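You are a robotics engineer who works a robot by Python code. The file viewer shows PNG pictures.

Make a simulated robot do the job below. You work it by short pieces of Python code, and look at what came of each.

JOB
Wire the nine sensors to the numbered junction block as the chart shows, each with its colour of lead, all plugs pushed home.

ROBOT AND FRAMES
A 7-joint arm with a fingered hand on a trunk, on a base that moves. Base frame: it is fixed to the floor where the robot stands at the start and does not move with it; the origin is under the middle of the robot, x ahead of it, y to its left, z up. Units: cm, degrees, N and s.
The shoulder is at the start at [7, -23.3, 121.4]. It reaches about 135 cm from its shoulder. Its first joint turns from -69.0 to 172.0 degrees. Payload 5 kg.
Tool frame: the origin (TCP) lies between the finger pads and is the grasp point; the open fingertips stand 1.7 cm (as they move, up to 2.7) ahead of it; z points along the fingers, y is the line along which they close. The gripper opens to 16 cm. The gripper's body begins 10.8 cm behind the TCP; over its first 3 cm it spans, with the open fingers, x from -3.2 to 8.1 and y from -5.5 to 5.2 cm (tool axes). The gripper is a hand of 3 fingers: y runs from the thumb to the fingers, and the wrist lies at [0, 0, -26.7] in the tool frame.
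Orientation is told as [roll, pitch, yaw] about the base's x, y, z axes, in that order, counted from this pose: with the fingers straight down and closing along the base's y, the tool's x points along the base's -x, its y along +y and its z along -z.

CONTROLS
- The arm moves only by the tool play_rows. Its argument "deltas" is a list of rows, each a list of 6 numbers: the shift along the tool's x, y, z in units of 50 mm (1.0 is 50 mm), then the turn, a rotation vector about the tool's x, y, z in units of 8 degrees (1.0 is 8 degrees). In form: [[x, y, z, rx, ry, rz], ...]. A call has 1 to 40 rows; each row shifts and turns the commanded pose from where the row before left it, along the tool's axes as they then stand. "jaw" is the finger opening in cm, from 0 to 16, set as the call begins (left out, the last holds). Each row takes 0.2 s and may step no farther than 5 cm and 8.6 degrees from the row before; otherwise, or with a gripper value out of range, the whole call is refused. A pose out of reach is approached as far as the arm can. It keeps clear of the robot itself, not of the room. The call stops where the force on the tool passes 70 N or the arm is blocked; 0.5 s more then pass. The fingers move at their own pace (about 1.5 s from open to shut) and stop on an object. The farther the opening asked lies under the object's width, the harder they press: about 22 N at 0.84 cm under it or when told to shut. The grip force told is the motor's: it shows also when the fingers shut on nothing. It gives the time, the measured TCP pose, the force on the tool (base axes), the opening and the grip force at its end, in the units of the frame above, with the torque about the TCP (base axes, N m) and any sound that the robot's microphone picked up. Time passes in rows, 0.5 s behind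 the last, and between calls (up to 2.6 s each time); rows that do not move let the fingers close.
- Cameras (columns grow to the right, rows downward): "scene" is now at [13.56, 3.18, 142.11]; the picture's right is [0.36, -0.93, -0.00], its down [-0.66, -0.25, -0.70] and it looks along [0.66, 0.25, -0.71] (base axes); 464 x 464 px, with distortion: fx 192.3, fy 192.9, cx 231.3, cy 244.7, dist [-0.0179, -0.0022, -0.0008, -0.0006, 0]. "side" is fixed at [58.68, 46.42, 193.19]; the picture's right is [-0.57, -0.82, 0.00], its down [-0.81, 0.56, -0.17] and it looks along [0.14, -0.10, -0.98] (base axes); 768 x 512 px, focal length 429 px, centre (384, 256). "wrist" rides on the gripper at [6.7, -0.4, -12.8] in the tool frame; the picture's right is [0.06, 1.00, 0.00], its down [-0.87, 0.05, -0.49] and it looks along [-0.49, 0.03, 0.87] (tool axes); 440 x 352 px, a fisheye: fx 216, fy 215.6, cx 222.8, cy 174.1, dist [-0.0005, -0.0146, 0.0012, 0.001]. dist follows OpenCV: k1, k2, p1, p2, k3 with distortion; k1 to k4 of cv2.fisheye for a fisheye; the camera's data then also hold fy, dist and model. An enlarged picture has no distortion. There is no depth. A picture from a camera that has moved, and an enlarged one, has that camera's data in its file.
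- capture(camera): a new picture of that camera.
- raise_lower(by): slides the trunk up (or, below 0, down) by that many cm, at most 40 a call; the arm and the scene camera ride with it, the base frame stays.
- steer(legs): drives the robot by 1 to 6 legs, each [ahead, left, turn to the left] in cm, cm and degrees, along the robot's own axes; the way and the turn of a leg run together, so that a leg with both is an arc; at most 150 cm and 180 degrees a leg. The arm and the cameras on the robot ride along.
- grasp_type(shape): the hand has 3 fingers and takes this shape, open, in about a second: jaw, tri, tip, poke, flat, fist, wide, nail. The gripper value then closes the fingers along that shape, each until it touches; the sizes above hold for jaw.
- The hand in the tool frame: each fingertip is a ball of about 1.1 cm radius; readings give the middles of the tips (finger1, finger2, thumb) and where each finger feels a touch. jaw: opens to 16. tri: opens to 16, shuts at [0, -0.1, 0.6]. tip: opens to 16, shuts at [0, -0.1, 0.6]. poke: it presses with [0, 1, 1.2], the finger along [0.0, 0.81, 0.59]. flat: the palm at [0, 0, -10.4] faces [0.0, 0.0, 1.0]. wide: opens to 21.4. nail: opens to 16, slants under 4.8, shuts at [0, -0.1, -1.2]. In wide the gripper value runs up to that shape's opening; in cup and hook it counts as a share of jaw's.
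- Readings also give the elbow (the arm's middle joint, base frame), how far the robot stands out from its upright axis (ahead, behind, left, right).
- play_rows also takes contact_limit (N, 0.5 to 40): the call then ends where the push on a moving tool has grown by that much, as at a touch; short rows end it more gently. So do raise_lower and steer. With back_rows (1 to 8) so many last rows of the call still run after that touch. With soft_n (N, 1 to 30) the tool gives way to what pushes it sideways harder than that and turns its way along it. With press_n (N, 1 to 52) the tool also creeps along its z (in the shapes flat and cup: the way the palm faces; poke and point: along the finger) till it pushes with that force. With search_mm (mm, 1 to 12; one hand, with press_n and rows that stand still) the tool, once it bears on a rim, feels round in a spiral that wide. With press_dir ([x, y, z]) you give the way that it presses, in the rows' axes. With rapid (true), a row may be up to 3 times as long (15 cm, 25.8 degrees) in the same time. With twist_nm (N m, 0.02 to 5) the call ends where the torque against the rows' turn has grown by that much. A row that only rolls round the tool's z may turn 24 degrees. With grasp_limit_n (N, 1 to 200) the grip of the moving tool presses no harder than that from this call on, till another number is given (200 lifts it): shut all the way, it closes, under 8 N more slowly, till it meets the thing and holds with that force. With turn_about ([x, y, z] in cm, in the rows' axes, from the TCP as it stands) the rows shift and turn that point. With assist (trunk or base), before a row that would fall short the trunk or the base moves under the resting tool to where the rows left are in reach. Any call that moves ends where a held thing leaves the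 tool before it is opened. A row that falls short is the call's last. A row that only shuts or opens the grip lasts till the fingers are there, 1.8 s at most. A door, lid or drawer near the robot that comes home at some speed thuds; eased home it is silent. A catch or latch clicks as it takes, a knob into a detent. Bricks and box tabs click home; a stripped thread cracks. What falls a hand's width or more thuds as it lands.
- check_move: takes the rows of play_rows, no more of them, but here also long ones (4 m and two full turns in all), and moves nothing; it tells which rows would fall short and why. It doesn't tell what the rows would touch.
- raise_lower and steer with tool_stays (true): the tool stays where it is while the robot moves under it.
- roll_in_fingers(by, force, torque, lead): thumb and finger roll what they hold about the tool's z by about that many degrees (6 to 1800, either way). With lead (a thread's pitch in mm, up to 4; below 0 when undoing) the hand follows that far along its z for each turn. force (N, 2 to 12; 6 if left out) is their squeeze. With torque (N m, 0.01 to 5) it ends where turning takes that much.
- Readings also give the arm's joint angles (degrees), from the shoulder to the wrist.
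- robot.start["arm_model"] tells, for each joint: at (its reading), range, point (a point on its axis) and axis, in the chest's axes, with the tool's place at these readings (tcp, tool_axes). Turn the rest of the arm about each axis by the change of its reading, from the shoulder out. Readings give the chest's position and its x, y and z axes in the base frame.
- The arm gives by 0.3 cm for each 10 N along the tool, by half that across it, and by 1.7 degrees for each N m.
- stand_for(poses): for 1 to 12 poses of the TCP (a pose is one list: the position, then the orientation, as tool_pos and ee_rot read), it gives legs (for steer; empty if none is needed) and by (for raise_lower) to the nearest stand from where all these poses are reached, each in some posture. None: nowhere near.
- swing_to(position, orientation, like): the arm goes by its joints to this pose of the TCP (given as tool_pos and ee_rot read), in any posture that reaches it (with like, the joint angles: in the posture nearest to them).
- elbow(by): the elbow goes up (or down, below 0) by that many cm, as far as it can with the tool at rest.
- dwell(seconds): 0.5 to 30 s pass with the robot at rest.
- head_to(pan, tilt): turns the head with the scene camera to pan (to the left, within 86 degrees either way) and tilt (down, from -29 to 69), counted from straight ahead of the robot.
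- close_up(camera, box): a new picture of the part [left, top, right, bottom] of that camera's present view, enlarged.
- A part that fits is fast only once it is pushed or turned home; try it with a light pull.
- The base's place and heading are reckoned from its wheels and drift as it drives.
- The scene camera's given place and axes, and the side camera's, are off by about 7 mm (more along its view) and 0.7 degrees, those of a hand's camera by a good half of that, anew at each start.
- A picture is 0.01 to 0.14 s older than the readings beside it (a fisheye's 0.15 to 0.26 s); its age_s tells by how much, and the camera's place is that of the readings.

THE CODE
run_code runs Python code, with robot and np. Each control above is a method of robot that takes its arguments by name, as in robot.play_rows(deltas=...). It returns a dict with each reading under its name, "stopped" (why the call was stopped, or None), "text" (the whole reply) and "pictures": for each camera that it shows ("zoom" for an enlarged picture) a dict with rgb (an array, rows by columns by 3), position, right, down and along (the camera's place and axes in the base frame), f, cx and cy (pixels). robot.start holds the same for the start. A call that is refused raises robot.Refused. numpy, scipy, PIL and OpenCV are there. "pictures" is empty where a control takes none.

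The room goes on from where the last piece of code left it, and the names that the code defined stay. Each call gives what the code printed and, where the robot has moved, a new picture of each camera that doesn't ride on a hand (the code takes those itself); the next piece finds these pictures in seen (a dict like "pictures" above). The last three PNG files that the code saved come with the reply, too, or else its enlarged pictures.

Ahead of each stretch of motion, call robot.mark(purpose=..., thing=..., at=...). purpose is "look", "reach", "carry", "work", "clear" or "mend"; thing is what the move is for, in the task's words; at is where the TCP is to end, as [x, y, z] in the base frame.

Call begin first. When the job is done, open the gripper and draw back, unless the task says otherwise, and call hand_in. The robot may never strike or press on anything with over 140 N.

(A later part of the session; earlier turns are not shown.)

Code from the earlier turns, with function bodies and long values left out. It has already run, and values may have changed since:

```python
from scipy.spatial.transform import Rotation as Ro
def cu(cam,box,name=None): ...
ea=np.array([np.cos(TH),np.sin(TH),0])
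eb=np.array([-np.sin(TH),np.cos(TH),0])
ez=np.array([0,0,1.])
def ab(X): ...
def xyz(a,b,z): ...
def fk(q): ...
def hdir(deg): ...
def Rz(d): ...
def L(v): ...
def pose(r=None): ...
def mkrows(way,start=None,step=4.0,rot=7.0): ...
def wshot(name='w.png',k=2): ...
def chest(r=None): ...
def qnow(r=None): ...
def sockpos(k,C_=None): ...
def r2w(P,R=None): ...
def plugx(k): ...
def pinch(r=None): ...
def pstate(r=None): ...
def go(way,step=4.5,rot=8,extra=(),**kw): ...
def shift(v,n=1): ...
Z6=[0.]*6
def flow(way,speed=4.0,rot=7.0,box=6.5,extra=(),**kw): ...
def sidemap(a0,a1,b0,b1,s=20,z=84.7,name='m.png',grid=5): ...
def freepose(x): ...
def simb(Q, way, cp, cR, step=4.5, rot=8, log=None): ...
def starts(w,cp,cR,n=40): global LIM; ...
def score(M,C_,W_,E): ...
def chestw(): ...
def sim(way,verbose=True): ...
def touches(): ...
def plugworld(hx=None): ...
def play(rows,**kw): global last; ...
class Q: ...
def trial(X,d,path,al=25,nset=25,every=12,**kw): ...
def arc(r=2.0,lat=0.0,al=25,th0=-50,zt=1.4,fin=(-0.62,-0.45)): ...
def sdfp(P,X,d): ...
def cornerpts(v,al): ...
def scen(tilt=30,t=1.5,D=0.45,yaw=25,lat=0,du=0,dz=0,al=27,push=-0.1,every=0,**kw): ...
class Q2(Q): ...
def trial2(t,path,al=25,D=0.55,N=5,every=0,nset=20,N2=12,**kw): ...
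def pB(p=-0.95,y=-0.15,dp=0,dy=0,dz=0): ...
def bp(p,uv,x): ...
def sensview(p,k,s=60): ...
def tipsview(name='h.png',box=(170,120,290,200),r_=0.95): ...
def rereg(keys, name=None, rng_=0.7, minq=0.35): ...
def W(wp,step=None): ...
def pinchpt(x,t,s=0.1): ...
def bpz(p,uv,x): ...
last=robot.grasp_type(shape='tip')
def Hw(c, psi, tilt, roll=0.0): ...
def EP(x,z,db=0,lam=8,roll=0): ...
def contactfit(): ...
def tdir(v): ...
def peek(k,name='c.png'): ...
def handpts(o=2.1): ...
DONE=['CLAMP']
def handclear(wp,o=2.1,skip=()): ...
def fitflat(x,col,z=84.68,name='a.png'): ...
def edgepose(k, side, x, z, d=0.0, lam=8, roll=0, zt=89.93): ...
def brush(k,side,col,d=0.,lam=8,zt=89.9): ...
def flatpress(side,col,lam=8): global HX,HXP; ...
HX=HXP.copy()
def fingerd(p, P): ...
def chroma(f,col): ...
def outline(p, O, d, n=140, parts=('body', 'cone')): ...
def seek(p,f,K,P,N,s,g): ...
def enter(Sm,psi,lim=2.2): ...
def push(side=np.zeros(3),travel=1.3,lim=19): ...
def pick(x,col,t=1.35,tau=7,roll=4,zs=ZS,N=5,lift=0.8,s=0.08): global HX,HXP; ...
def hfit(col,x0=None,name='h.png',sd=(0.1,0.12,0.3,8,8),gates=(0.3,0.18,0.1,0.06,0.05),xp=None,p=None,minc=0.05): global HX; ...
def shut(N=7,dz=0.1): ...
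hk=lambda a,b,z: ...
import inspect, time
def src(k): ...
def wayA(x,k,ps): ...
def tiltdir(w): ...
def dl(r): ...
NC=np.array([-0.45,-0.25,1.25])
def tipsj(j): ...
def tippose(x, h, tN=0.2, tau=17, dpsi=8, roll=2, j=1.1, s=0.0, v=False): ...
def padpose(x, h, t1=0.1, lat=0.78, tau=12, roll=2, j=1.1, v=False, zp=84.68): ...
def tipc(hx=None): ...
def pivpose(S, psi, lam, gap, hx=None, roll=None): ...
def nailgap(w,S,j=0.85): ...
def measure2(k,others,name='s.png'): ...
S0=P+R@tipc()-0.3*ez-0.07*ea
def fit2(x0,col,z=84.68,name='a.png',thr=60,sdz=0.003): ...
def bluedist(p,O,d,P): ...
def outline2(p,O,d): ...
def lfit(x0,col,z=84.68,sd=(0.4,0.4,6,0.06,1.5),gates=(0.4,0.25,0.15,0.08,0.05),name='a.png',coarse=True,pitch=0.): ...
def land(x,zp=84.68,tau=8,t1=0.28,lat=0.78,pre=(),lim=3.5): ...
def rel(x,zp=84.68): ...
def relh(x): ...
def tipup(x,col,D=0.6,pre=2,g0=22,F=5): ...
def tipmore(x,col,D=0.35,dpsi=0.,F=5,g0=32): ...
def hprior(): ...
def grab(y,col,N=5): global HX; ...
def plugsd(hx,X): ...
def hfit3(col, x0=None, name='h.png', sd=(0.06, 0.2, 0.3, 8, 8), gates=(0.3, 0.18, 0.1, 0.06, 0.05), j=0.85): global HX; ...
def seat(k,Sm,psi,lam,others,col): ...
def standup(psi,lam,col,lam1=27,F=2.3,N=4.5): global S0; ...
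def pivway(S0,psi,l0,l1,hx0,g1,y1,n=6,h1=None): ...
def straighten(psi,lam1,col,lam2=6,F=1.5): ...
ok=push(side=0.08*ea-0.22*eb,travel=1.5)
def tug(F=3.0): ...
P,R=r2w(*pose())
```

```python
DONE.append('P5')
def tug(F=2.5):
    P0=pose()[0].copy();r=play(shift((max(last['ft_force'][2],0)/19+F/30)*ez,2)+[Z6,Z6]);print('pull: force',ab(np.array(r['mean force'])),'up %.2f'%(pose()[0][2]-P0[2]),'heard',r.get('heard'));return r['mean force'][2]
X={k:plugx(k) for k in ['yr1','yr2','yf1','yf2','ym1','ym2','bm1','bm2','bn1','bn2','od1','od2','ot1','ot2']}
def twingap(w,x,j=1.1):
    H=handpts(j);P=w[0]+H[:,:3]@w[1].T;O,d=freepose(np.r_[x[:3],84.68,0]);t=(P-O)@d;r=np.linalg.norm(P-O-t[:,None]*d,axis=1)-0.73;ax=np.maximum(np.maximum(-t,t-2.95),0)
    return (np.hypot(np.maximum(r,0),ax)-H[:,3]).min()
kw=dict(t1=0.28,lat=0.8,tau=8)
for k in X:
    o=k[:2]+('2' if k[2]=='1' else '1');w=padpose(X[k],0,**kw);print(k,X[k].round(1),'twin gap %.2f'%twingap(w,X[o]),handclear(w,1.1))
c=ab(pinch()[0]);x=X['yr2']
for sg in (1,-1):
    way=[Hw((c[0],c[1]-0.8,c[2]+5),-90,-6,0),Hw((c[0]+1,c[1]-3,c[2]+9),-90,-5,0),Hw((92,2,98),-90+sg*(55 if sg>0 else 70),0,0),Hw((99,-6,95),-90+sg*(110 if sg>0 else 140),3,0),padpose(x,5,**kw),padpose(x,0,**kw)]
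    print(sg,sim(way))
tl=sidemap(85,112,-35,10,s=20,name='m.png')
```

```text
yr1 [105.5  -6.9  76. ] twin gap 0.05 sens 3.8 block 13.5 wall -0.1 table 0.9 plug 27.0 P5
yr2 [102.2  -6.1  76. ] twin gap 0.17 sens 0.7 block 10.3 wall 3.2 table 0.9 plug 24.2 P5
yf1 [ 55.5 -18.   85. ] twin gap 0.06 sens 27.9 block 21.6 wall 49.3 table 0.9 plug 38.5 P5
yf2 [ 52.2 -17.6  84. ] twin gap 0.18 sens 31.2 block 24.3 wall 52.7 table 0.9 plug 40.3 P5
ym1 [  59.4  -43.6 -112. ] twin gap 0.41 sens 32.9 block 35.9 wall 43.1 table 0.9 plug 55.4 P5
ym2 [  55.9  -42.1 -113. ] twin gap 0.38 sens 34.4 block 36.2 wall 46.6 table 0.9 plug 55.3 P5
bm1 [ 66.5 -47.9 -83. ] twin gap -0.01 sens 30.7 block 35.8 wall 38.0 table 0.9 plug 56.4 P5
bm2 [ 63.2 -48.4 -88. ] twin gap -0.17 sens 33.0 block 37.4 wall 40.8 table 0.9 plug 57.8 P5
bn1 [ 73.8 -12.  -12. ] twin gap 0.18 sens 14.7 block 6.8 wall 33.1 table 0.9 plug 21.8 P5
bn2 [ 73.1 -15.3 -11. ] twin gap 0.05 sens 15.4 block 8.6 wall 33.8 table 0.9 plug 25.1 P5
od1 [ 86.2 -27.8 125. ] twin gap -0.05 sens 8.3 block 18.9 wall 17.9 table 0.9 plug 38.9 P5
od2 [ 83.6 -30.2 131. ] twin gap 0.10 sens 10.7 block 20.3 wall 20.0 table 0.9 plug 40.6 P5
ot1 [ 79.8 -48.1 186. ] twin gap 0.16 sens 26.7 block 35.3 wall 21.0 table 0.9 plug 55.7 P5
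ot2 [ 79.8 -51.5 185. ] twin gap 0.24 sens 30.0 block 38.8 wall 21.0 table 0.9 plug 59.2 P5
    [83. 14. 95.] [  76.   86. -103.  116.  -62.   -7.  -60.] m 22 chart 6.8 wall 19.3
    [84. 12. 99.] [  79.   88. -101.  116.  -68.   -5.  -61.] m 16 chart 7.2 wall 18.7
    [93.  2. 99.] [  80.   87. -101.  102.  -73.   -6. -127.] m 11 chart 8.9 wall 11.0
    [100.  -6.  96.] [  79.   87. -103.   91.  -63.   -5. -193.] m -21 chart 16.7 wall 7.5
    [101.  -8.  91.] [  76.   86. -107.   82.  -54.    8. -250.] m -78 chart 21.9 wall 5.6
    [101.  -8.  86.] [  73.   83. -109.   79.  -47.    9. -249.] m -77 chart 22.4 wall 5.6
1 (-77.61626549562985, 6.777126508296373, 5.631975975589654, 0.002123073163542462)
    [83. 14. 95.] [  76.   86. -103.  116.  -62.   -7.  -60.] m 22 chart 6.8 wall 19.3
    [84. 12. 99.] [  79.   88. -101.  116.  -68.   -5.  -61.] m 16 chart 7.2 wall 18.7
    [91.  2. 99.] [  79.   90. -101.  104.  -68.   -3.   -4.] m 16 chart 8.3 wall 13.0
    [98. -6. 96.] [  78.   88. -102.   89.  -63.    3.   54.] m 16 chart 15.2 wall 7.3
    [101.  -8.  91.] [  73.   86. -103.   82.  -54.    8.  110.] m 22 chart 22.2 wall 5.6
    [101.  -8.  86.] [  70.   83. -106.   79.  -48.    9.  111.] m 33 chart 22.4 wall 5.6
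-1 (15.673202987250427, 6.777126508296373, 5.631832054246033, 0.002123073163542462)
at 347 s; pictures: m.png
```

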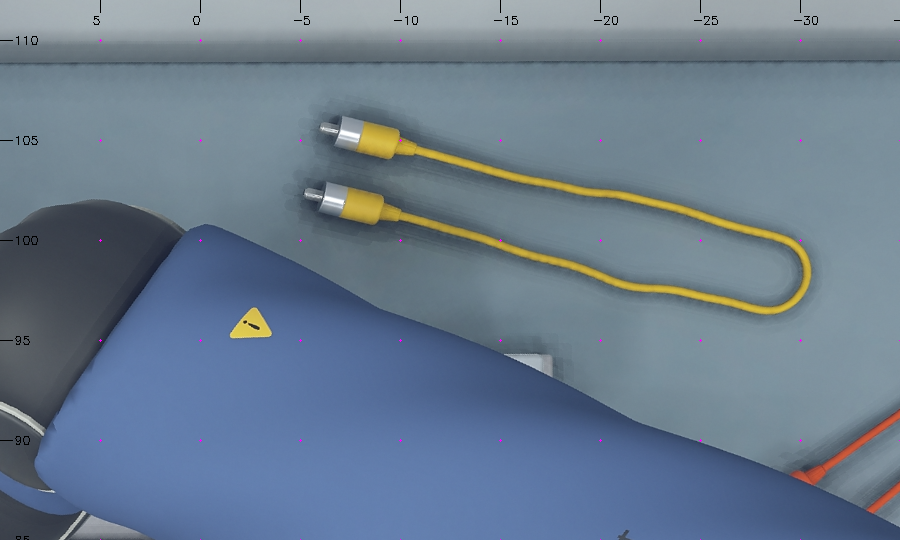

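```python
HXN=np.array([0.1,0.25,2.5,36,-11.]);HXU=np.array([0.2,0.2,2.1,84,0.])
base=[Hw((c[0],c[1]-0.8,c[2]+5),-90,-6,0),Hw((c[0]+1,c[1]-3,c[2]+9),-90,-5,0),Hw((92,2,98),-160,0,0),Hw((99,-6,95),-230,3,0),padpose(x,5,**kw),padpose(x,0,**kw),Hw((100.5,-4,89),80,5,0),Hw((100,36,90),85,5,0)]
S=sockpos('GATE')
for ps in (90,120,150,180,210,240,270):
    way=base+[Hw((97,42,96),(85+ps)/2,-8,0),pivpose(S,ps,33,2.5,HXN),pivpose(S,ps,33,0,HXN),pivpose(S,ps,6,-0.9,HXU)]
    log=[];simb(qnow()[None],[r2w(*pose())]+way,*chestw(),log=log)
    print(ps,[(np.degrees(q[0]).round(0).tolist(),round(m[0]),round(c_[0],1),round(w_[0],1)) for q,m,c_,w_ in log[-3:]],handclear(way[-2],0.85))
sim(base)
```

```text
90 [([82.0, 30.0, -112.0, 94.0, -101.0, -16.0, 171.0], -17, 14.1, 10.5), ([80.0, 29.0, -112.0, 92.0, -99.0, -17.0, 170.0], -15, 14.6, 16.9), ([78.0, 48.0, -103.0, 102.0, -77.0, -16.0, 148.0], -10, 13.1, 13.8)] sens 0.8 block 8.1 wall 14.4 table 6.8 plug 4.3 LIFT
120 [([84.0, 33.0, -116.0, 106.0, -97.0, -32.0, 154.0], -13, 9.0, 12.8), ([82.0, 33.0, -116.0, 104.0, -95.0, -33.0, 153.0], -11, 9.0, 16.7), ([80.0, 49.0, -105.0, 105.0, -73.0, -18.0, 119.0], -5, 9.0, 15.2)] sens 0.8 block 8.1 wall 16.4 table 6.8 plug 3.4 LIFT
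150 [([84.0, 42.0, -117.0, 116.0, -84.0, -49.0, 123.0], 0, 3.4, 13.3), ([82.0, 42.0, -118.0, 114.0, -82.0, -51.0, 121.0], 2, 2.4, 17.6), ([82.0, 51.0, -110.0, 108.0, -67.0, -19.0, 88.0], 9, 4.3, 16.0)] sens 0.8 block 8.2 wall 17.3 table 6.8 plug 2.2 LIFT
180 [([81.0, 59.0, -115.0, 122.0, -45.0, -54.0, 57.0], 12, 2.3, 13.1), ([79.0, 58.0, -116.0, 120.0, -40.0, -54.0, 53.0], 24, 1.0, 21.6), ([84.0, 53.0, -112.0, 108.0, -62.0, -17.0, 55.0], 22, 3.8, 15.7)] sens 0.8 block 9.2 wall 17.9 table 6.8 plug -0.1 LIFT
210 [([78.0, 69.0, -114.0, 120.0, -23.0, -33.0, 8.0], 17, 5.7, 13.1), ([76.0, 68.0, -115.0, 118.0, -20.0, -33.0, 6.0], 26, 4.6, 19.6), ([86.0, 55.0, -114.0, 108.0, -58.0, -13.0, 23.0], 26, 6.9, 14.7)] sens 0.8 block 8.8 wall 15.8 table 6.8 plug 1.6 LIFT
240 [([80.0, 70.0, -114.0, 113.0, -25.0, -7.0, -19.0], 21, 11.4, 12.7), ([78.0, 69.0, -114.0, 111.0, -23.0, -7.0, -20.0], 33, 11.1, 16.4), ([87.0, 54.0, -117.0, 106.0, -56.0, -8.0, -9.0], 28, 12.1, 13.2)] sens 0.8 block 7.6 wall 13.2 table 6.8 plug 3.3 CLAMP
270 [([84.0, 66.0, -115.0, 102.0, -35.0, 15.0, -44.0], 23, 15.0, 10.2), ([82.0, 65.0, -116.0, 101.0, -33.0, 15.0, -45.0], 31, 17.4, 10.2), ([90.0, 52.0, -121.0, 103.0, -55.0, -3.0, -38.0], 26, 15.2, 10.2)] sens 0.8 block 7.2 wall 11.0 table 6.8 plug 1.9 LIFT
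    [83. 14. 95.] [  76.   86. -103.  116.  -62.   -7.  -60.] m 22 chart 6.8 wall 19.3
    [84. 12. 99.] [  79.   88. -101.  116.  -68.   -5.  -61.] m 16 chart 7.2 wall 18.7
    [91.  2. 99.] [  79.   90. -101.  104.  -68.   -3.   -4.] m 16 chart 8.3 wall 13.0
    [98. -6. 96.] [  78.   88. -102.   89.  -63.    3.   54.] m 16 chart 15.2 wall 7.3
    [101.  -8.  91.] [  73.   86. -103.   82.  -54.    8.  110.] m 22 chart 22.2 wall 5.6
    [101.  -8.  86.] [  70.   83. -106.   79.  -48.    9.  111.] m 33 chart 22.4 wall 5.6
    [100.  -3.  90.] [  73.   84. -104.   87.  -53.    2.  106.] m 31 chart 22.2 wall 6.1
    [100.  37.  91.] [  76.   58. -101.   95.  -62.  -10.  133.] m 22 chart 21.5 wall 6.0
at 347 s; pictures: none, as the robot has not moved
```

```python
cp,cR=chestw()
for k in ('GATE','READER','QUEUE','DOOR'):
  S=sockpos(k)
  for ps in (90,110,130):
    for lam in (20,30):
        way=[pivpose(S,ps,lam,2.5,HXN),pivpose(S,ps,lam,0,HXN),pivpose(S,ps,6,-0.9,HXU)]
        Q0=starts(way[0],cp,cR,n=60)
        if not len(Q0): print(k,ps,lam,'none');continue
        Q,M,C_,W_,E=simb(Q0,way,cp,cR);s=score(M,C_,W_,E);i=s.argmax();print(k,ps,lam,np.degrees(Q0[i]).round(0),'m %.0f chart %.1f wall %.1f'%(M[i],C_[i],W_[i]))
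```

```text
Traceback (most recent call last):
  File "code196", line 10, in <module>
    Q,M,C_,W_,E=simb(Q0,way,cp,cR);s=score(M,C_,W_,E);i=s.argmax();print(k,ps,lam,np.degrees(Q0[i]).round(0),'m %.0f chart %.1f wall %.1f'%(M[i],C_[i],W_[i]))
                ~~~~^^^^^^^^^^^^^^
  File "code58", line 36, in simb
    pp,RR,pts,axs=fkb(Q);e=np.concatenate([(Pi-pp)/30,Ro.from_matrix(Ri@RR.transpose(0,2,1)).as_rotvec()],1)
                  ~~~^^^
  File "code8", line 6, in fkb
    pts[:,i]=R@PT[i]+t;axs[:,i]=R@AX[i]
    ~~~^^^^^
ValueError: could not broadcast input array from shape (7,3) into shape (1,3)
at 347 s; pictures: none, as the robot has not moved
```

```python
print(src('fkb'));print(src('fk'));am=robot.start['arm_model'];print(type(am), am if len(str(am))<1500 else str(am)[:1500])
import builtins,types
used=set()
def names(co):
    out=set(co.co_names)
    for k in co.co_consts:
        if isinstance(k,types.CodeType): out|=names(k)
    return out
for k,v in list(globals().items()):
    if inspect.isfunction(v) and v.__globals__ is globals(): used|={n for n in names(v.__code__) if n in globals() and not inspect.isfunction(globals()[n]) and not inspect.ismodule(globals()[n])}
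print(sorted(used))
```

```text
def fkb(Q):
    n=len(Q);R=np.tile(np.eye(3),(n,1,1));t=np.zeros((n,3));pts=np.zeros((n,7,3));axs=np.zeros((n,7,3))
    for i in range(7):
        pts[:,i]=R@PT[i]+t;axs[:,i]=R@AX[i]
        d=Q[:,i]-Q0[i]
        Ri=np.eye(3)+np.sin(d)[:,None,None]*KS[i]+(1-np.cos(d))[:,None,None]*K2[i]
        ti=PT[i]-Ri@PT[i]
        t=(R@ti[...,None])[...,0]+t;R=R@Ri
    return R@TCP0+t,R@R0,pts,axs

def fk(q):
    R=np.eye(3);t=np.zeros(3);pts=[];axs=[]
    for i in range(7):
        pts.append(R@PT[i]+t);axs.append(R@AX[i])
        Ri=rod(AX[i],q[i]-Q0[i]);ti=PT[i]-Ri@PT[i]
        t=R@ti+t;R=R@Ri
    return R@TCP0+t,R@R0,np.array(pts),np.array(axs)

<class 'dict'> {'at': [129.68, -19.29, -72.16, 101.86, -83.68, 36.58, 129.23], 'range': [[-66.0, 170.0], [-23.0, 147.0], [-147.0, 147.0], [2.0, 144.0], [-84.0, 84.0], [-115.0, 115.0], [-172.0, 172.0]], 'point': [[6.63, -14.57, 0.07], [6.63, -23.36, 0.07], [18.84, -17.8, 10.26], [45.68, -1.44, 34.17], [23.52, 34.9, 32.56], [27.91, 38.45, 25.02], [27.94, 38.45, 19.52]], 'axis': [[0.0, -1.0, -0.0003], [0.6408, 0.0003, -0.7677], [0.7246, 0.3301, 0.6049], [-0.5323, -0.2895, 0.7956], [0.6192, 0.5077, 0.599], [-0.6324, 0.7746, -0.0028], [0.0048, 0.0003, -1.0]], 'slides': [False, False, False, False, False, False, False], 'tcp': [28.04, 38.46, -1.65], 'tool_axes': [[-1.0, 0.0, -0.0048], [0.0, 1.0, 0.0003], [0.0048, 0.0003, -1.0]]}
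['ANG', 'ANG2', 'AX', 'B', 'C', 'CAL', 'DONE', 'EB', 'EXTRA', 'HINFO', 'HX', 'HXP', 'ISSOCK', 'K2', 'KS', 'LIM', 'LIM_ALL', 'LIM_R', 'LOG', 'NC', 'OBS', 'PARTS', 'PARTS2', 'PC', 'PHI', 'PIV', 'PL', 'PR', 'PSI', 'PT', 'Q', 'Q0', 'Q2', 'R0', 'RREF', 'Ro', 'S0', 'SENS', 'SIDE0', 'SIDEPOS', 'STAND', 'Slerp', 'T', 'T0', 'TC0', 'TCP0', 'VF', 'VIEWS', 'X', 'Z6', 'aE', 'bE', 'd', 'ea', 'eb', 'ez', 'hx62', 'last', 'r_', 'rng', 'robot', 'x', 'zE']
at 347 s; pictures: none, as the robot has not moved
```

```python
Q0=np.radians(am['at'])
p_,R_,_,_=fk(qnow());cp_,cR_=chest();print(cp_+cR_@p_,last['tool_pos'])
import dis
for k,v in list(globals().items()):
    if inspect.isfunction(v) and v.__globals__ is globals():
        def gl(co):
            o={i.argval for i in dis.get_instructions(co) if i.opname=='LOAD_GLOBAL'}
            for c_ in co.co_consts:
                if isinstance(c_,types.CodeType): o|=gl(c_)
            return o
        u=gl(v.__code__)&{'X','Q','Q2','B','C','d','x','r_','T','S','c','s','i','k','w','M','E','kw','cp','cR'}
        if u: print(k,u)
XP=X
def reachscan(way):
    cp,cR=chestw();Qs=starts(way[0],cp,cR,n=60)
    if not len(Qs): return 'none'
    Qe,M,C_,W_,E=simb(Qs,way,cp,cR);i=score(M,C_,W_,E).argmax();return '%s m %.0f chart %.1f wall %.1f'%(np.degrees(Qs[i]).round(0),M[i],C_[i],W_[i])
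for k in ('GATE','READER','QUEUE','DOOR'):
  S=sockpos(k)
  for ps in (90,110,130):
    for lam in (20,30): print(k,ps,lam,reachscan([pivpose(S,ps,lam,2.5,HXN),pivpose(S,ps,lam,0,HXN),pivpose(S,ps,6,-0.9,HXU)]))
```

```text
[69.21 47.53 90.05] [69.38, 47.81, 89.94]
trial {'Q'}
trial2 {'Q2'}
GATE 90 20 [  95.   33. -129.  104.  -77.  -11.  171.] m 2 chart 12.3 wall 14.9
GATE 90 30 none
GATE 110 20 [  96.   36. -130.  109.  -74.  -20.  154.] m 12 chart 9.8 wall 15.9
GATE 110 30 [  97.   26. -136.  106.  -78.  -16.  161.] m 7 chart 10.6 wall 16.0
GATE 130 20 [  94.   41. -127.  113.  -71.  -29.  133.] m 15 chart 7.5 wall 16.3
GATE 130 30 [  96.   30. -135.  112.  -76.  -30.  145.] m 9 chart 6.7 wall 16.0
READER 90 20 [  96.   57. -129.  112.  -77.  -22.  158.] m 9 chart 10.3 wall 14.1
READER 90 30 [  97.   46. -137.  109.  -81.  -18.  165.] m 4 chart 10.0 wall 14.3
READER 110 20 [  93.   62. -125.  116.  -75.  -31.  137.] m 12 chart 8.1 wall 15.1
READER 110 30 [  97.   50. -136.  115.  -80.  -32.  150.] m 6 chart 6.2 wall 15.3
READER 130 20 [  86.   69. -116.  119.  -69.  -38.  109.] m 18 chart 6.6 wall 15.7
READER 130 30 [  91.   60. -128.  120.  -77.  -45.  125.] m 10 chart 3.4 wall 15.9
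QUEUE 90 20 [  95.   65. -127.  113.  -78.  -25.  150.] m 9 chart 10.3 wall 14.1
QUEUE 90 30 [  97.   55. -136.  111.  -82.  -23.  159.] m 4 chart 10.0 wall 14.3
QUEUE 110 20 [  99.   69. -133.  117.  -70.  -32.  129.] m 13 chart 8.1 wall 15.3
QUEUE 110 30 [  95.   60. -133.  116.  -80.  -37.  142.] m 6 chart 6.2 wall 15.3
QUEUE 130 20 [  90.   77. -121.  119.  -63.  -38.   99.] m 24 chart 6.7 wall 16.0
QUEUE 130 30 [  85.   71. -119.  121.  -74.  -49.  112.] m 14 chart 3.4 wall 15.9
DOOR 90 20 [  96.   81. -126.  111.  -74.  -30.  132.] m 13 chart 10.4 wall 14.6
DOOR 90 30 [ 101.   70. -139.  110.  -79.  -30.  144.] m 7 chart 10.1 wall 14.6
DOOR 110 20 [  87.   87. -117.  114.  -66.  -35.  106.] m 21 chart 8.2 wall 15.8
DOOR 110 30 [  91.   80. -125.  115.  -75.  -44.  119.] m 13 chart 6.2 wall 15.8
DOOR 130 20 [  85.   93. -116.  116.  -54.  -35.   77.] m 25 chart 6.7 wall 16.8
DOOR 130 30 [-29.  84.   0. 119. -61. -51.  80.] m 16 chart 3.5 wall 16.4
at 347 s; pictures: none, as the robot has not moved
```

```python
kw=dict(t1=0.28,lat=0.8,tau=8);x=XP['yr2'];c=ab(pinch()[0])
way=[Hw((c[0],c[1]-0.8,c[2]+5),-90,-6,0),Hw((c[0]+1,c[1]-3.5,c[2]+8.5),-92,-5,0),Hw((90,2,98),-150,0,0),Hw((99,-6,96),-230,3,0),padpose(x,6,**kw),padpose(x,2.2,**kw)]
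print([handclear(w,1.6) for w in way[2:]])
robot.mark(purpose='clear',thing='blue plug in port 5',at=L(W(way[1])[0]))
r=play([Z6]*2,jaw=1.6,grasp_limit_n=5);print(r['opening'],r['ft_force'],r.get('touch'))
robot.mark(purpose='reach',thing='yellow plug for GATE',at=L(W(padpose(x,0,**kw))[0]))
flow([W(way[0],2),W(way[1],3)]+[W(w) for w in way[2:-1]]+[W(way[-1],2)],rot=8,box=2.5)
y=lfit(x,'y');wshot()
```

```text
['sens 6.8 block 9.9 wall 15.3 table 13.1 plug 11.9 P5', 'sens 6.2 block 14.5 wall 7.8 table 11.1 plug 22.3 P5', 'sens 4.7 block 13.0 wall 3.1 table 6.9 plug 26.0 P5', 'sens 2.0 block 11.0 wall 3.1 table 3.1 plug 24.9 P5']
1.72 [0.5, 0.6, -0.1] None
rows 34
t 356.6 stopped: None
  tool_pos [95.52, 33.94, 88.88] | ee_rot [3.9, 6.6, -60.4] | ft_force [-0.1, 0.4, -0.2] | torque [0.0, 0.03, -0.01] | opening 1.75 | grip_force 0.0 | fingertips [[1.5, 1.8, 0.58], [-1.42, 1.83, 0.59], [0.04, -1.88, 0.33]] | joint angles [70.7, 85.3, -103.6, 81.2, -51.2, 7.7, 110.6] | elbow [66.65, 6.51, 148.36]
  * joints allow a turn about the tool's z of [60.0, -280.0]
   pinch ab [101.11  -9.07  88.26] psi 70.3 tilt 7.6 roll -1.9 elbow ab [ 63. -21. 148.] chart 23.9 wall 5.8
lfit [101.77  -6.03  76.52  84.68   0.8 ] n 175 q 168 rms 0.005
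at 357 s; pictures: scene, side, a.png, w.png
```

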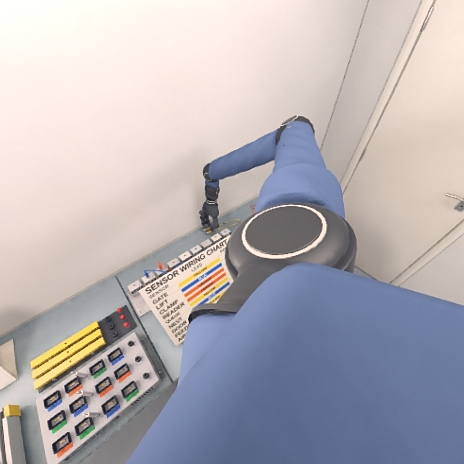

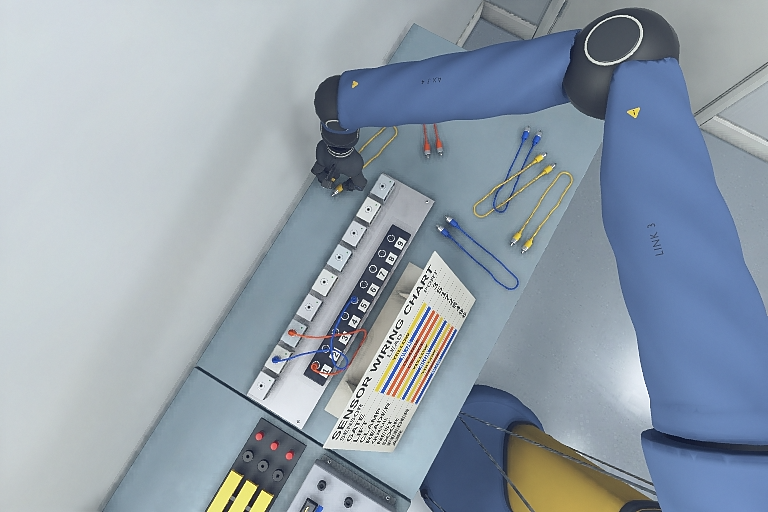

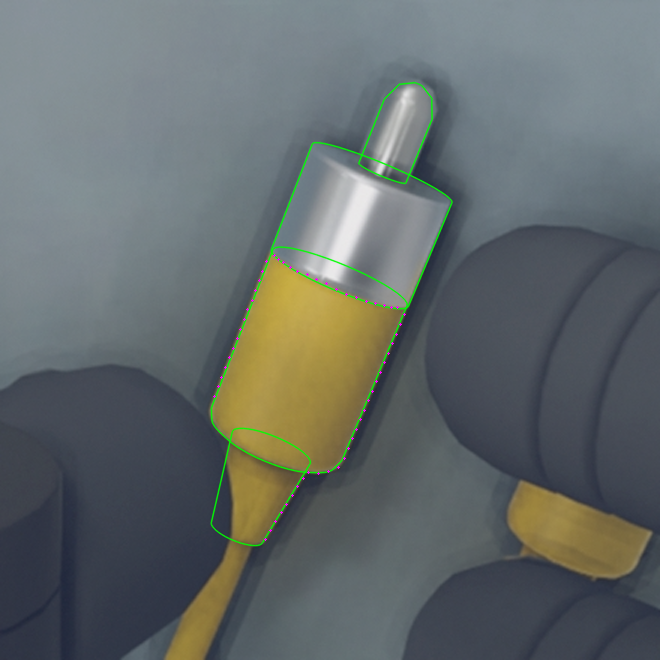

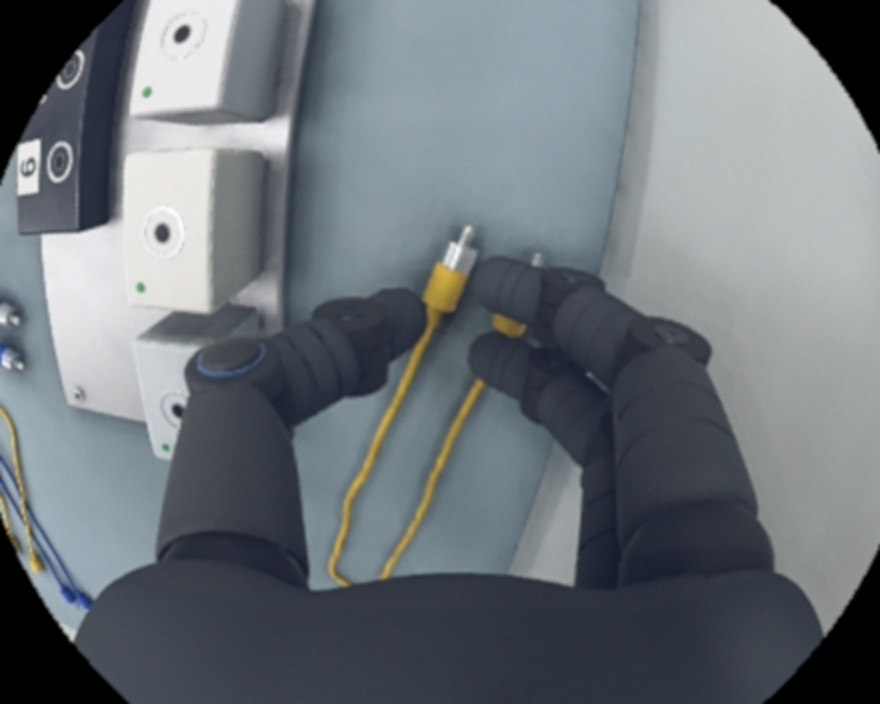

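```python
def tipcheck(x,col,g0=30,fw=0.3):
    tau=np.degrees(np.arccos(-pinch()[1][2,2]));best=None
    y=lfit(np.array(x[:3])+np.r_[fw*np.cos(np.radians(x[2])),fw*np.sin(np.radians(x[2])),3],col,z=84.62,sd=(0.4,0.4,8,0.07,10),coarse=False,pitch=-(g0-tau));rel(y,y[3])
    c=pinch()[0];O,d=freepose(y);v=c-O;t=v@d;u=v-t*d;print('   pitch %.1f t %.2f delta %.2f'%(-y[4],t,u[2]));return y,u[2]
def tipdraw(x,D=0.8,dpsi=3.,F=5,pre=2):
    P,R=r2w(*pose());c=P+R@tipsj(1.1)[0];Q=Rz(dpsi);n=max(2,int(round(D/0.13)))
    rows=[Z6]*pre+mkrows([W((c+D*hdir(x[2])+Q@(P-c),Q@R),(D+0.04*abs(dpsi))/n)],rot=3)
    r=play(rows,press_n=F,press_dir=tdir(-ez));f=np.array(r['ft_force']);print('tip',r['stopped'],'F fwd %.1f lat %.1f up %.1f'%(f@hdir(x[2]),f@hdir(x[2]-90),f[2]),pstate());touches()
def tipplug(x,col,zp=84.68,**kw):
    o=land(x,zp=zp,**kw);y=lfit(x,col,z=zp-0.03,sd=(0.3,0.3,6,0.06,3),coarse=False);o=rel(y,y[3])
    if not(0.1<o[0,0]<0.55 and 0.6<o[0,1]<0.97 and last.get('touch') and last['touch'][0]): print('PAD OFF');return y,None
    tipdraw(y,D=0.72+0.6*(o[0,0]-0.2));return tipcheck(y,col)
y,dlt=tipplug(y[:3],'y')
```

```text
t 359.1 stopped: stopped in row 10: the force on the tool changed by as much as was asked; the commanded pose now lies on the row's line, as far along as the tool got
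  tool_pos [95.47, 34.09, 86.36] | ee_rot [4.2, 7.0, -59.2] | ft_force [-0.1, 0.2, 1.3] | torque [0.03, 0.01, -0.03] | opening 1.09 | grip_force 0.1 | fingertips [[1.42, 1.65, 0.65], [-1.47, 1.6, 0.7], [-0.08, -1.8, 0.52]] | joint angles [68.2, 84.0, -104.1, 79.8, -47.9, 8.6, 110.0] | elbow [67.02, 7.51, 147.65]
  * touch [[1.62, 1.01, 1.35], None, None]
  * joints allow a turn about the tool's z of [60.0, -280.0]
  * stopped in row 10 the force on the tool changed by as much as was asked; the commanded pose now lies on the row's line, as far along as the tool got
   pinch ab [101.14  -8.91  85.74] psi 71.5 tilt 8.1 roll -1.8 elbow ab [ 64. -20. 148.] chart 22.4 wall 6.0
   touch [array([102.05,  -6.38,  85.29]), None, None] tips [array([102.67,  -6.6 ,  86.01]), array([102.91,  -9.46,  85.6 ]), array([99.39, -8.43, 85.7 ])]
   t/lat/up  f1 [0.3  0.93 1.4 ] f2 [3.1  1.95 1.02] th [ 2.79 -1.72  1.03]
lfit [101.74  -6.14  79.46  84.7    2.12] n 147 q 126 rms 0.010
   t/lat/up  f1 [0.23 0.92 1.38] f2 [3.08 1.8  1.  ] th [ 2.58 -1.85  1.01]
tip None F fwd -1.1 lat -1.6 up 4.6 pinch ab [101.34  -8.21  85.46] psi 74.4 tilt 8.0 roll -1.8
   touch [None, None, array([99.71, -8.27, 84.13])] tips [array([102.65,  -5.77,  85.64]), array([103.14,  -8.67,  85.33]), array([99.56, -7.82, 85.42])]
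lfit [101.38  -5.68  91.76  84.67   0.92] n 161 q 138 rms 0.011
   t/lat/up  f1 [0.13 1.3  1.13] f2 [3.08 1.69 0.75] th [ 2.   -1.82  0.76]
   pitch -0.9 t 2.52 delta 0.83
at 361 s; pictures: scene, side, a.png
```

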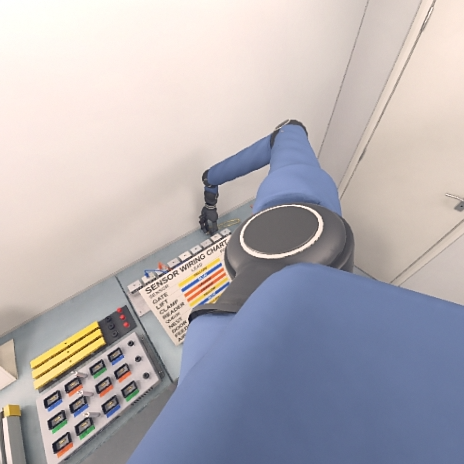

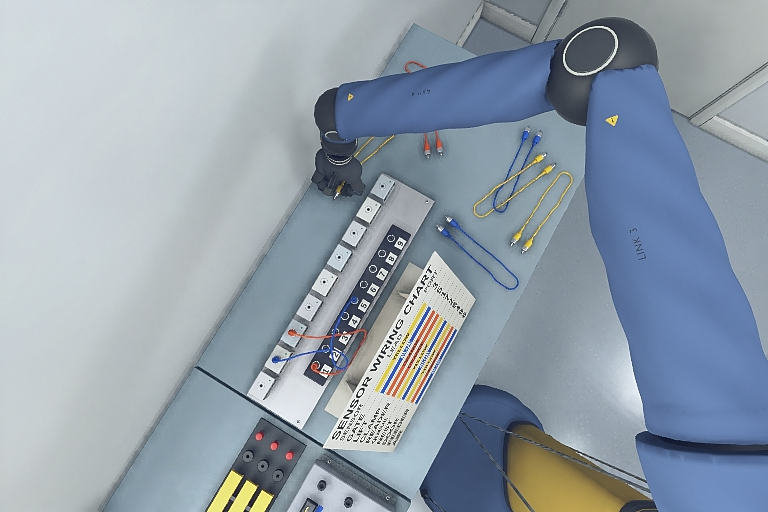

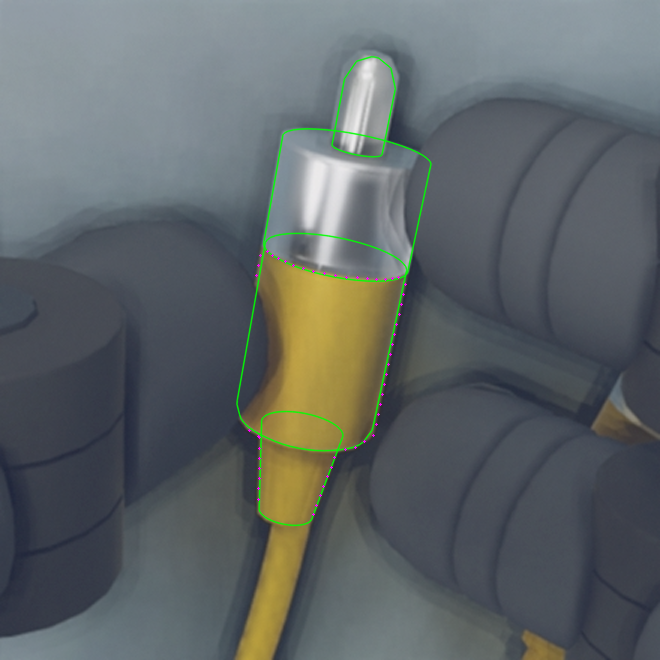

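```python
KW=dict(t1=-0.03,lat=0.7,tau=6,roll=-6.5)
def land(x,zp=84.68,pre=(),lim=3.0,**k2):
    kw=dict(KW,zp=zp,**k2)
    go(list(pre)+[W(padpose(x,0.8,**kw),0.7),W(padpose(x,0.3,**kw),0.3),W(padpose(x,-0.7,**kw),0.17)],rot=6,contact_limit=lim,jaw=1.1);touches()
    return rel(x,zp)
xb=y[:3].copy();w=padpose(xb,0,v=True,**KW);print(handclear((w[0]+0.4*ea,w[1]),1.1),twingap(w,XP['yr1']-[0.4,0,0]))
P,R=r2w(*pose());robot.mark(purpose='mend',thing='yellow plug for GATE',at=L(W(w)[0]))
o=land(xb,pre=[W((P+1.3*ez,R),0.7)]);y=lfit(xb,'y',z=84.65,sd=(0.3,0.3,6,0.06,3),coarse=False);o=rel(y,y[3])
```

```text
dpsi -4.4
    f1 t -0.03 lat 0.70 h 2.26
    f2 t 2.77 lat 1.78 h 2.16
    th t 2.50 lat -1.86 h 1.64
    nail t 0.36 lat 0.84 h 0.97
    nail front t -0.48 lat 0.52 h 1.00
sens 0.6 block 10.5 wall 3.6 table 1.2 plug 21.7 P5 0.30540968063263985
t 363.8 stopped: stopped in row 10: the force on the tool changed by as much as was asked; the commanded pose now lies on the row's line, as far along as the tool got
  tool_pos [95.12, 34.71, 86.44] | ee_rot [10.9, 2.0, -43.0] | ft_force [-0.4, -0.2, 0.7] | torque [0.02, -0.03, 0.0] | opening 1.05 | grip_force 0.0 | fingertips [[1.51, 1.78, 0.6], [-1.47, 1.6, 0.7], [-0.03, -1.64, 0.46]] | joint angles [66.6, 86.4, -103.7, 85.4, -41.9, 2.0, 95.5] | elbow [66.24, 5.33, 148.33]
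  * touch [[1.51, 1.04, 1.3], None, None]
  * joints allow a turn about the tool's z of [70.0, -270.0]
  * stopped in row 10 the force on the tool changed by as much as was asked; the commanded pose now lies on the row's line, as far along as the tool got
   pinch ab [101.35  -8.19  85.88] psi 87.2 tilt 6.4 roll 6.4 elbow ab [ 63. -22. 148.] chart 20.5 wall 7.3
   touch [array([101.67,  -5.63,  85.41]), None, None] tips [array([102.23,  -5.43,  86.24]), array([103.2 ,  -8.24,  86.  ]), array([99.67, -8.11, 85.68])]
   t/lat/up  f1 [-0.15  0.69  1.55] f2 [2.65 1.76 1.43] th [ 2.37 -1.87  0.91]
lfit [101.32  -5.68  90.68  84.68   0.37] n 138 q 129 rms 0.007
   t/lat/up  f1 [-0.16  0.74  1.55] f2 [2.61 1.87 1.43] th [ 2.41 -1.77  0.92]
at 364 s; pictures: scene, side, a.png
```

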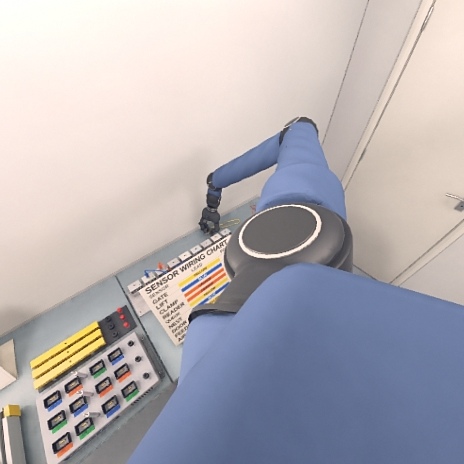

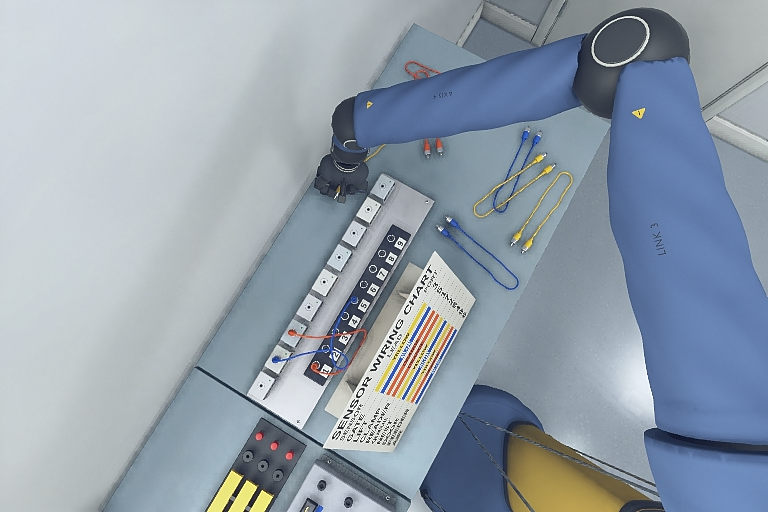

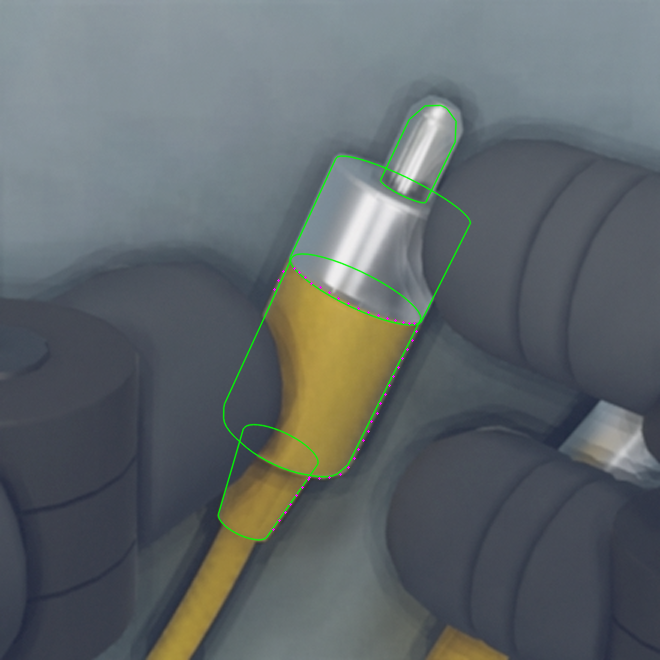

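```python
tipdraw(y,D=0.62,dpsi=0,pre=3);y,dlt=tipcheck(y,'y',g0=27)
```

```text
tip None F fwd -0.9 lat -0.3 up 1.8 pinch ab [101.29  -7.53  85.73] psi 87.2 tilt 6.4 roll 6.4
   touch [array([101.46,  -5.1 ,  85.33]), None, array([99.92, -7.89, 84.35])] tips [array([102.01,  -4.87,  86.03]), array([103.15,  -7.58,  85.85]), array([99.61, -7.45, 85.53])]
lfit [101.17  -5.32  99.17  84.62 -14.11] n 156 q 142 rms 0.008
   t/lat/up  f1 [-0.34  0.91  1.45] f2 [2.57 1.61 1.34] th [ 1.83 -1.96  0.82]
   pitch 14.1 t 2.40 delta 0.52
at 366 s; pictures: scene, side, a.png
```

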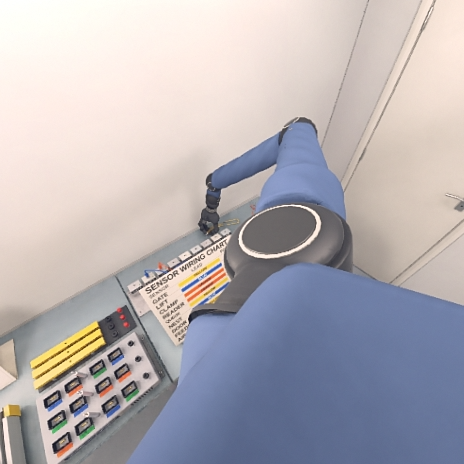

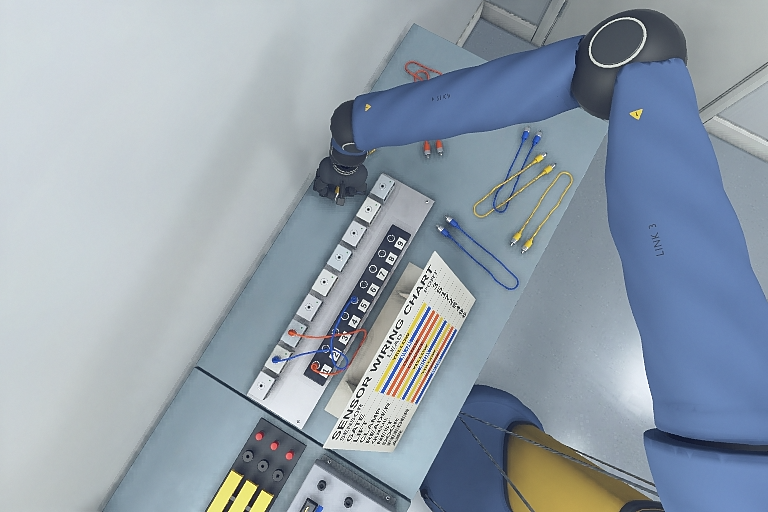

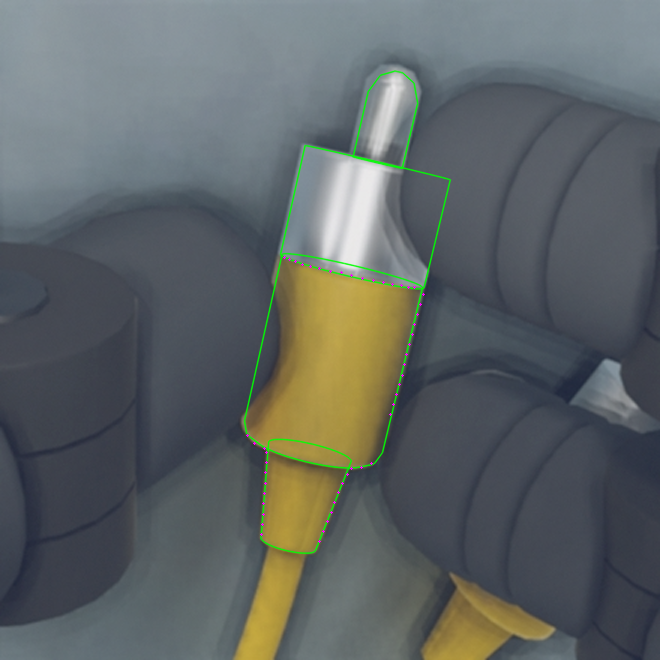

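```python
def tipdraw(x,D=0.8,dpsi=0.,F=5,pre=2,droll=0.,dn=0.):
    P,R=r2w(*pose());c=P+R@tipsj(1.1)[0];Q=Rz(dpsi)@Ro.from_rotvec(np.radians(droll)*hdir(x[2])).as_matrix();n=max(2,int(round(D/0.13)))
    rows=[Z6]*pre+mkrows([W((c+D*hdir(x[2])-dn*ez+Q@(P-c),Q@R),(D+0.04*abs(dpsi)+0.02*abs(droll))/n)],rot=3)
    r=play(rows,press_n=F,press_dir=tdir(-ez));f=np.array(r['ft_force']);print('tip',r['stopped'],'F fwd %.1f lat %.1f up %.1f'%(f@hdir(x[2]),f@hdir(x[2]-90),f[2]),pstate());touches()
tipdraw(y,D=0.33,dpsi=5,pre=0,droll=3,dn=0.05);y,dlt=tipcheck(y,'y',g0=30,fw=0.1)
```

```text
tip None F fwd 1.0 lat 0.3 up 1.1 pinch ab [101.36  -7.15  85.57] psi 92.3 tilt 5.6 roll 3.3
   touch [None, None, array([99.91, -7.77, 84.09])] tips [array([101.86,  -4.43,  85.81]), array([103.22,  -7.03,  85.6 ]), array([99.68, -7.22, 85.46])]
lfit [101.22  -5.29  98.11  84.65   1.03] n 134 q 119 rms 0.009
   t/lat/up  f1 [-0.79  0.76  1.2 ] f2 [2.03 1.76 1.05] th [ 1.68 -1.89  0.73]
   pitch -1.0 t 1.84 delta 0.95
at 367 s; pictures: scene, side, a.png
```

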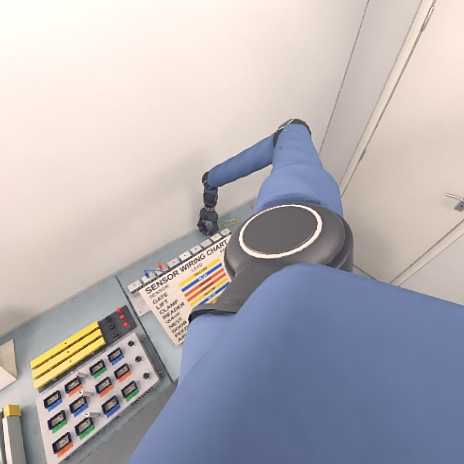

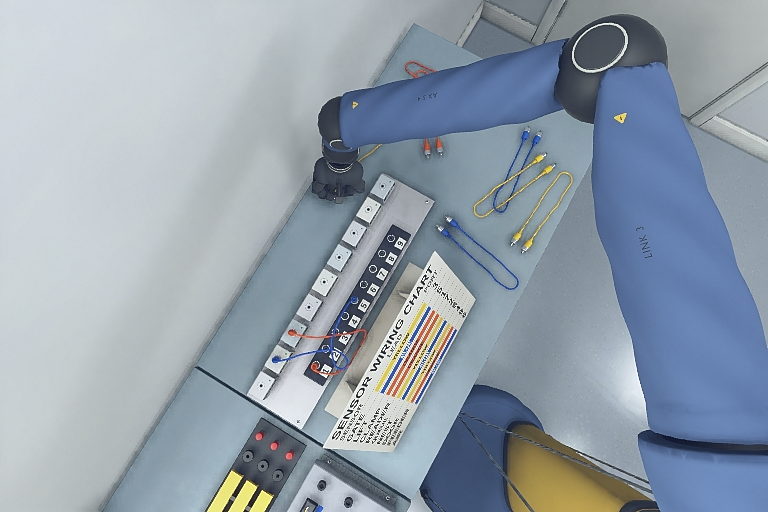

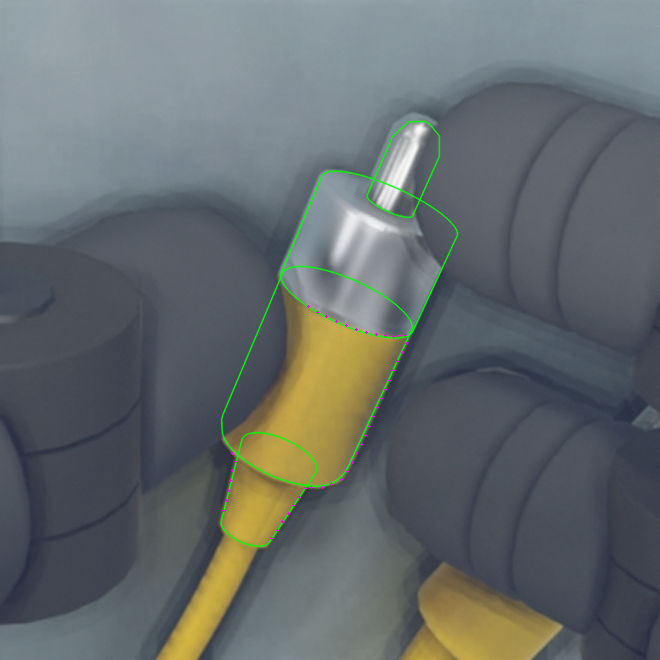

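```python
def padpose(x,h,t1=0.1,lat=0.78,tau=12,roll=2,j=1.1,v=False,zp=84.68,s=0.):
    T=tipsj(j);f=hdir(x[2]);l=hdir(x[2]-90);F=xyz(x[0],x[1],zp);dp=0.
    for it in range(4):
        R=Hw((0,0,0),x[2]+dp,tau,roll)[1];m=R@((T[1]+T[2])/2);n=R@T[0];dp+=np.degrees(((n-m)@l-0.04+s-lat)/2.65)
    P=F+f*(-t1-n@f)+l*(s-0.04-m@l)+ez*(np.sqrt(1.68**2-lat**2)+h-n[2])
    if v:
        print('   dpsi %.1f'%dp)
        for nm,q in (('f1',T[0]),('f2',T[1]),('th',T[2]),('nail',T[0]+NC),('nail front',T[0]+NC*[-1,1,1])): X_=P+R@q-F;print('   ',nm,'t %.2f lat %.2f h %.2f'%(-X_@f,X_@l,X_[2]+0.73))
    return P,R
KW=dict(t1=0.08,lat=0.78,tau=5.5,roll=-3.5,s=0.2)
xb=y[:3].copy();w=padpose(xb,0,v=True,**KW);print(handclear((w[0]+0.4*ea,w[1]),1.1),twingap(w,XP['yr1']-[0.4,0,0]))
P,R=r2w(*pose())
o=land(xb,pre=[W((P+1.3*ez,R),0.7)]);y=lfit(xb,'y',z=84.65,sd=(0.3,0.3,6,0.06,3),coarse=False);o=rel(y,y[3])
```

```text
dpsi -1.4
    f1 t 0.08 lat 0.78 h 2.22
    f2 t 2.82 lat 1.99 h 2.08
    th t 2.75 lat -1.67 h 1.74
    nail t 0.47 lat 0.87 h 0.93
    nail front t -0.35 lat 0.51 h 0.97
sens 1.6 block 11.7 wall 3.1 table 1.1 plug 22.3 P5 0.10962880185079316
t 369.5 stopped: stopped in row 9: the force on the tool changed by as much as was asked; the commanded pose now lies on the row's line, as far along as the tool got
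  tool_pos [95.64, 34.93, 86.66] | ee_rot [7.8, 2.3, -33.8] | ft_force [0.2, -0.2, 0.4] | torque [-0.01, -0.01, 0.0] | opening 1.1 | grip_force 0.1 | fingertips [[1.47, 1.58, 0.62], [-1.47, 1.6, 0.7], [0.03, -1.84, 0.49]] | joint angles [67.0, 84.6, -102.4, 82.1, -46.8, 5.0, 85.5] | elbow [66.92, 6.89, 147.44]
  * touch [[1.6, 1.08, 1.5], None, None]
  * joints allow a turn about the tool's z of [80.0, -260.0]
  * stopped in row 9 the force on the tool changed by as much as was asked; the commanded pose now lies on the row's line, as far along as the tool got
   pinch ab [101.99  -8.17  86.09] psi 96.7 tilt 5.3 roll 3.4 elbow ab [ 64. -21. 147.] chart 21.9 wall 6.0
   touch [array([101.87,  -5.48,  85.39]), None, None] tips [array([102.28,  -5.43,  86.32]), array([103.83,  -7.92,  86.13]), array([100.11,  -8.42,  85.93])]
   t/lat/up  f1 [0.25 1.03 1.68] f2 [2.99 2.24 1.55] th [ 2.92 -1.43  1.22]
lfit [101.61  -5.45  92.29  84.67   0.67] n 149 q 142 rms 0.006
   t/lat/up  f1 [-0.03  0.67  1.69] f2 [2.58 2.15 1.56] th [ 2.87 -1.5   1.23]
at 370 s; pictures: scene, side, a.png
```

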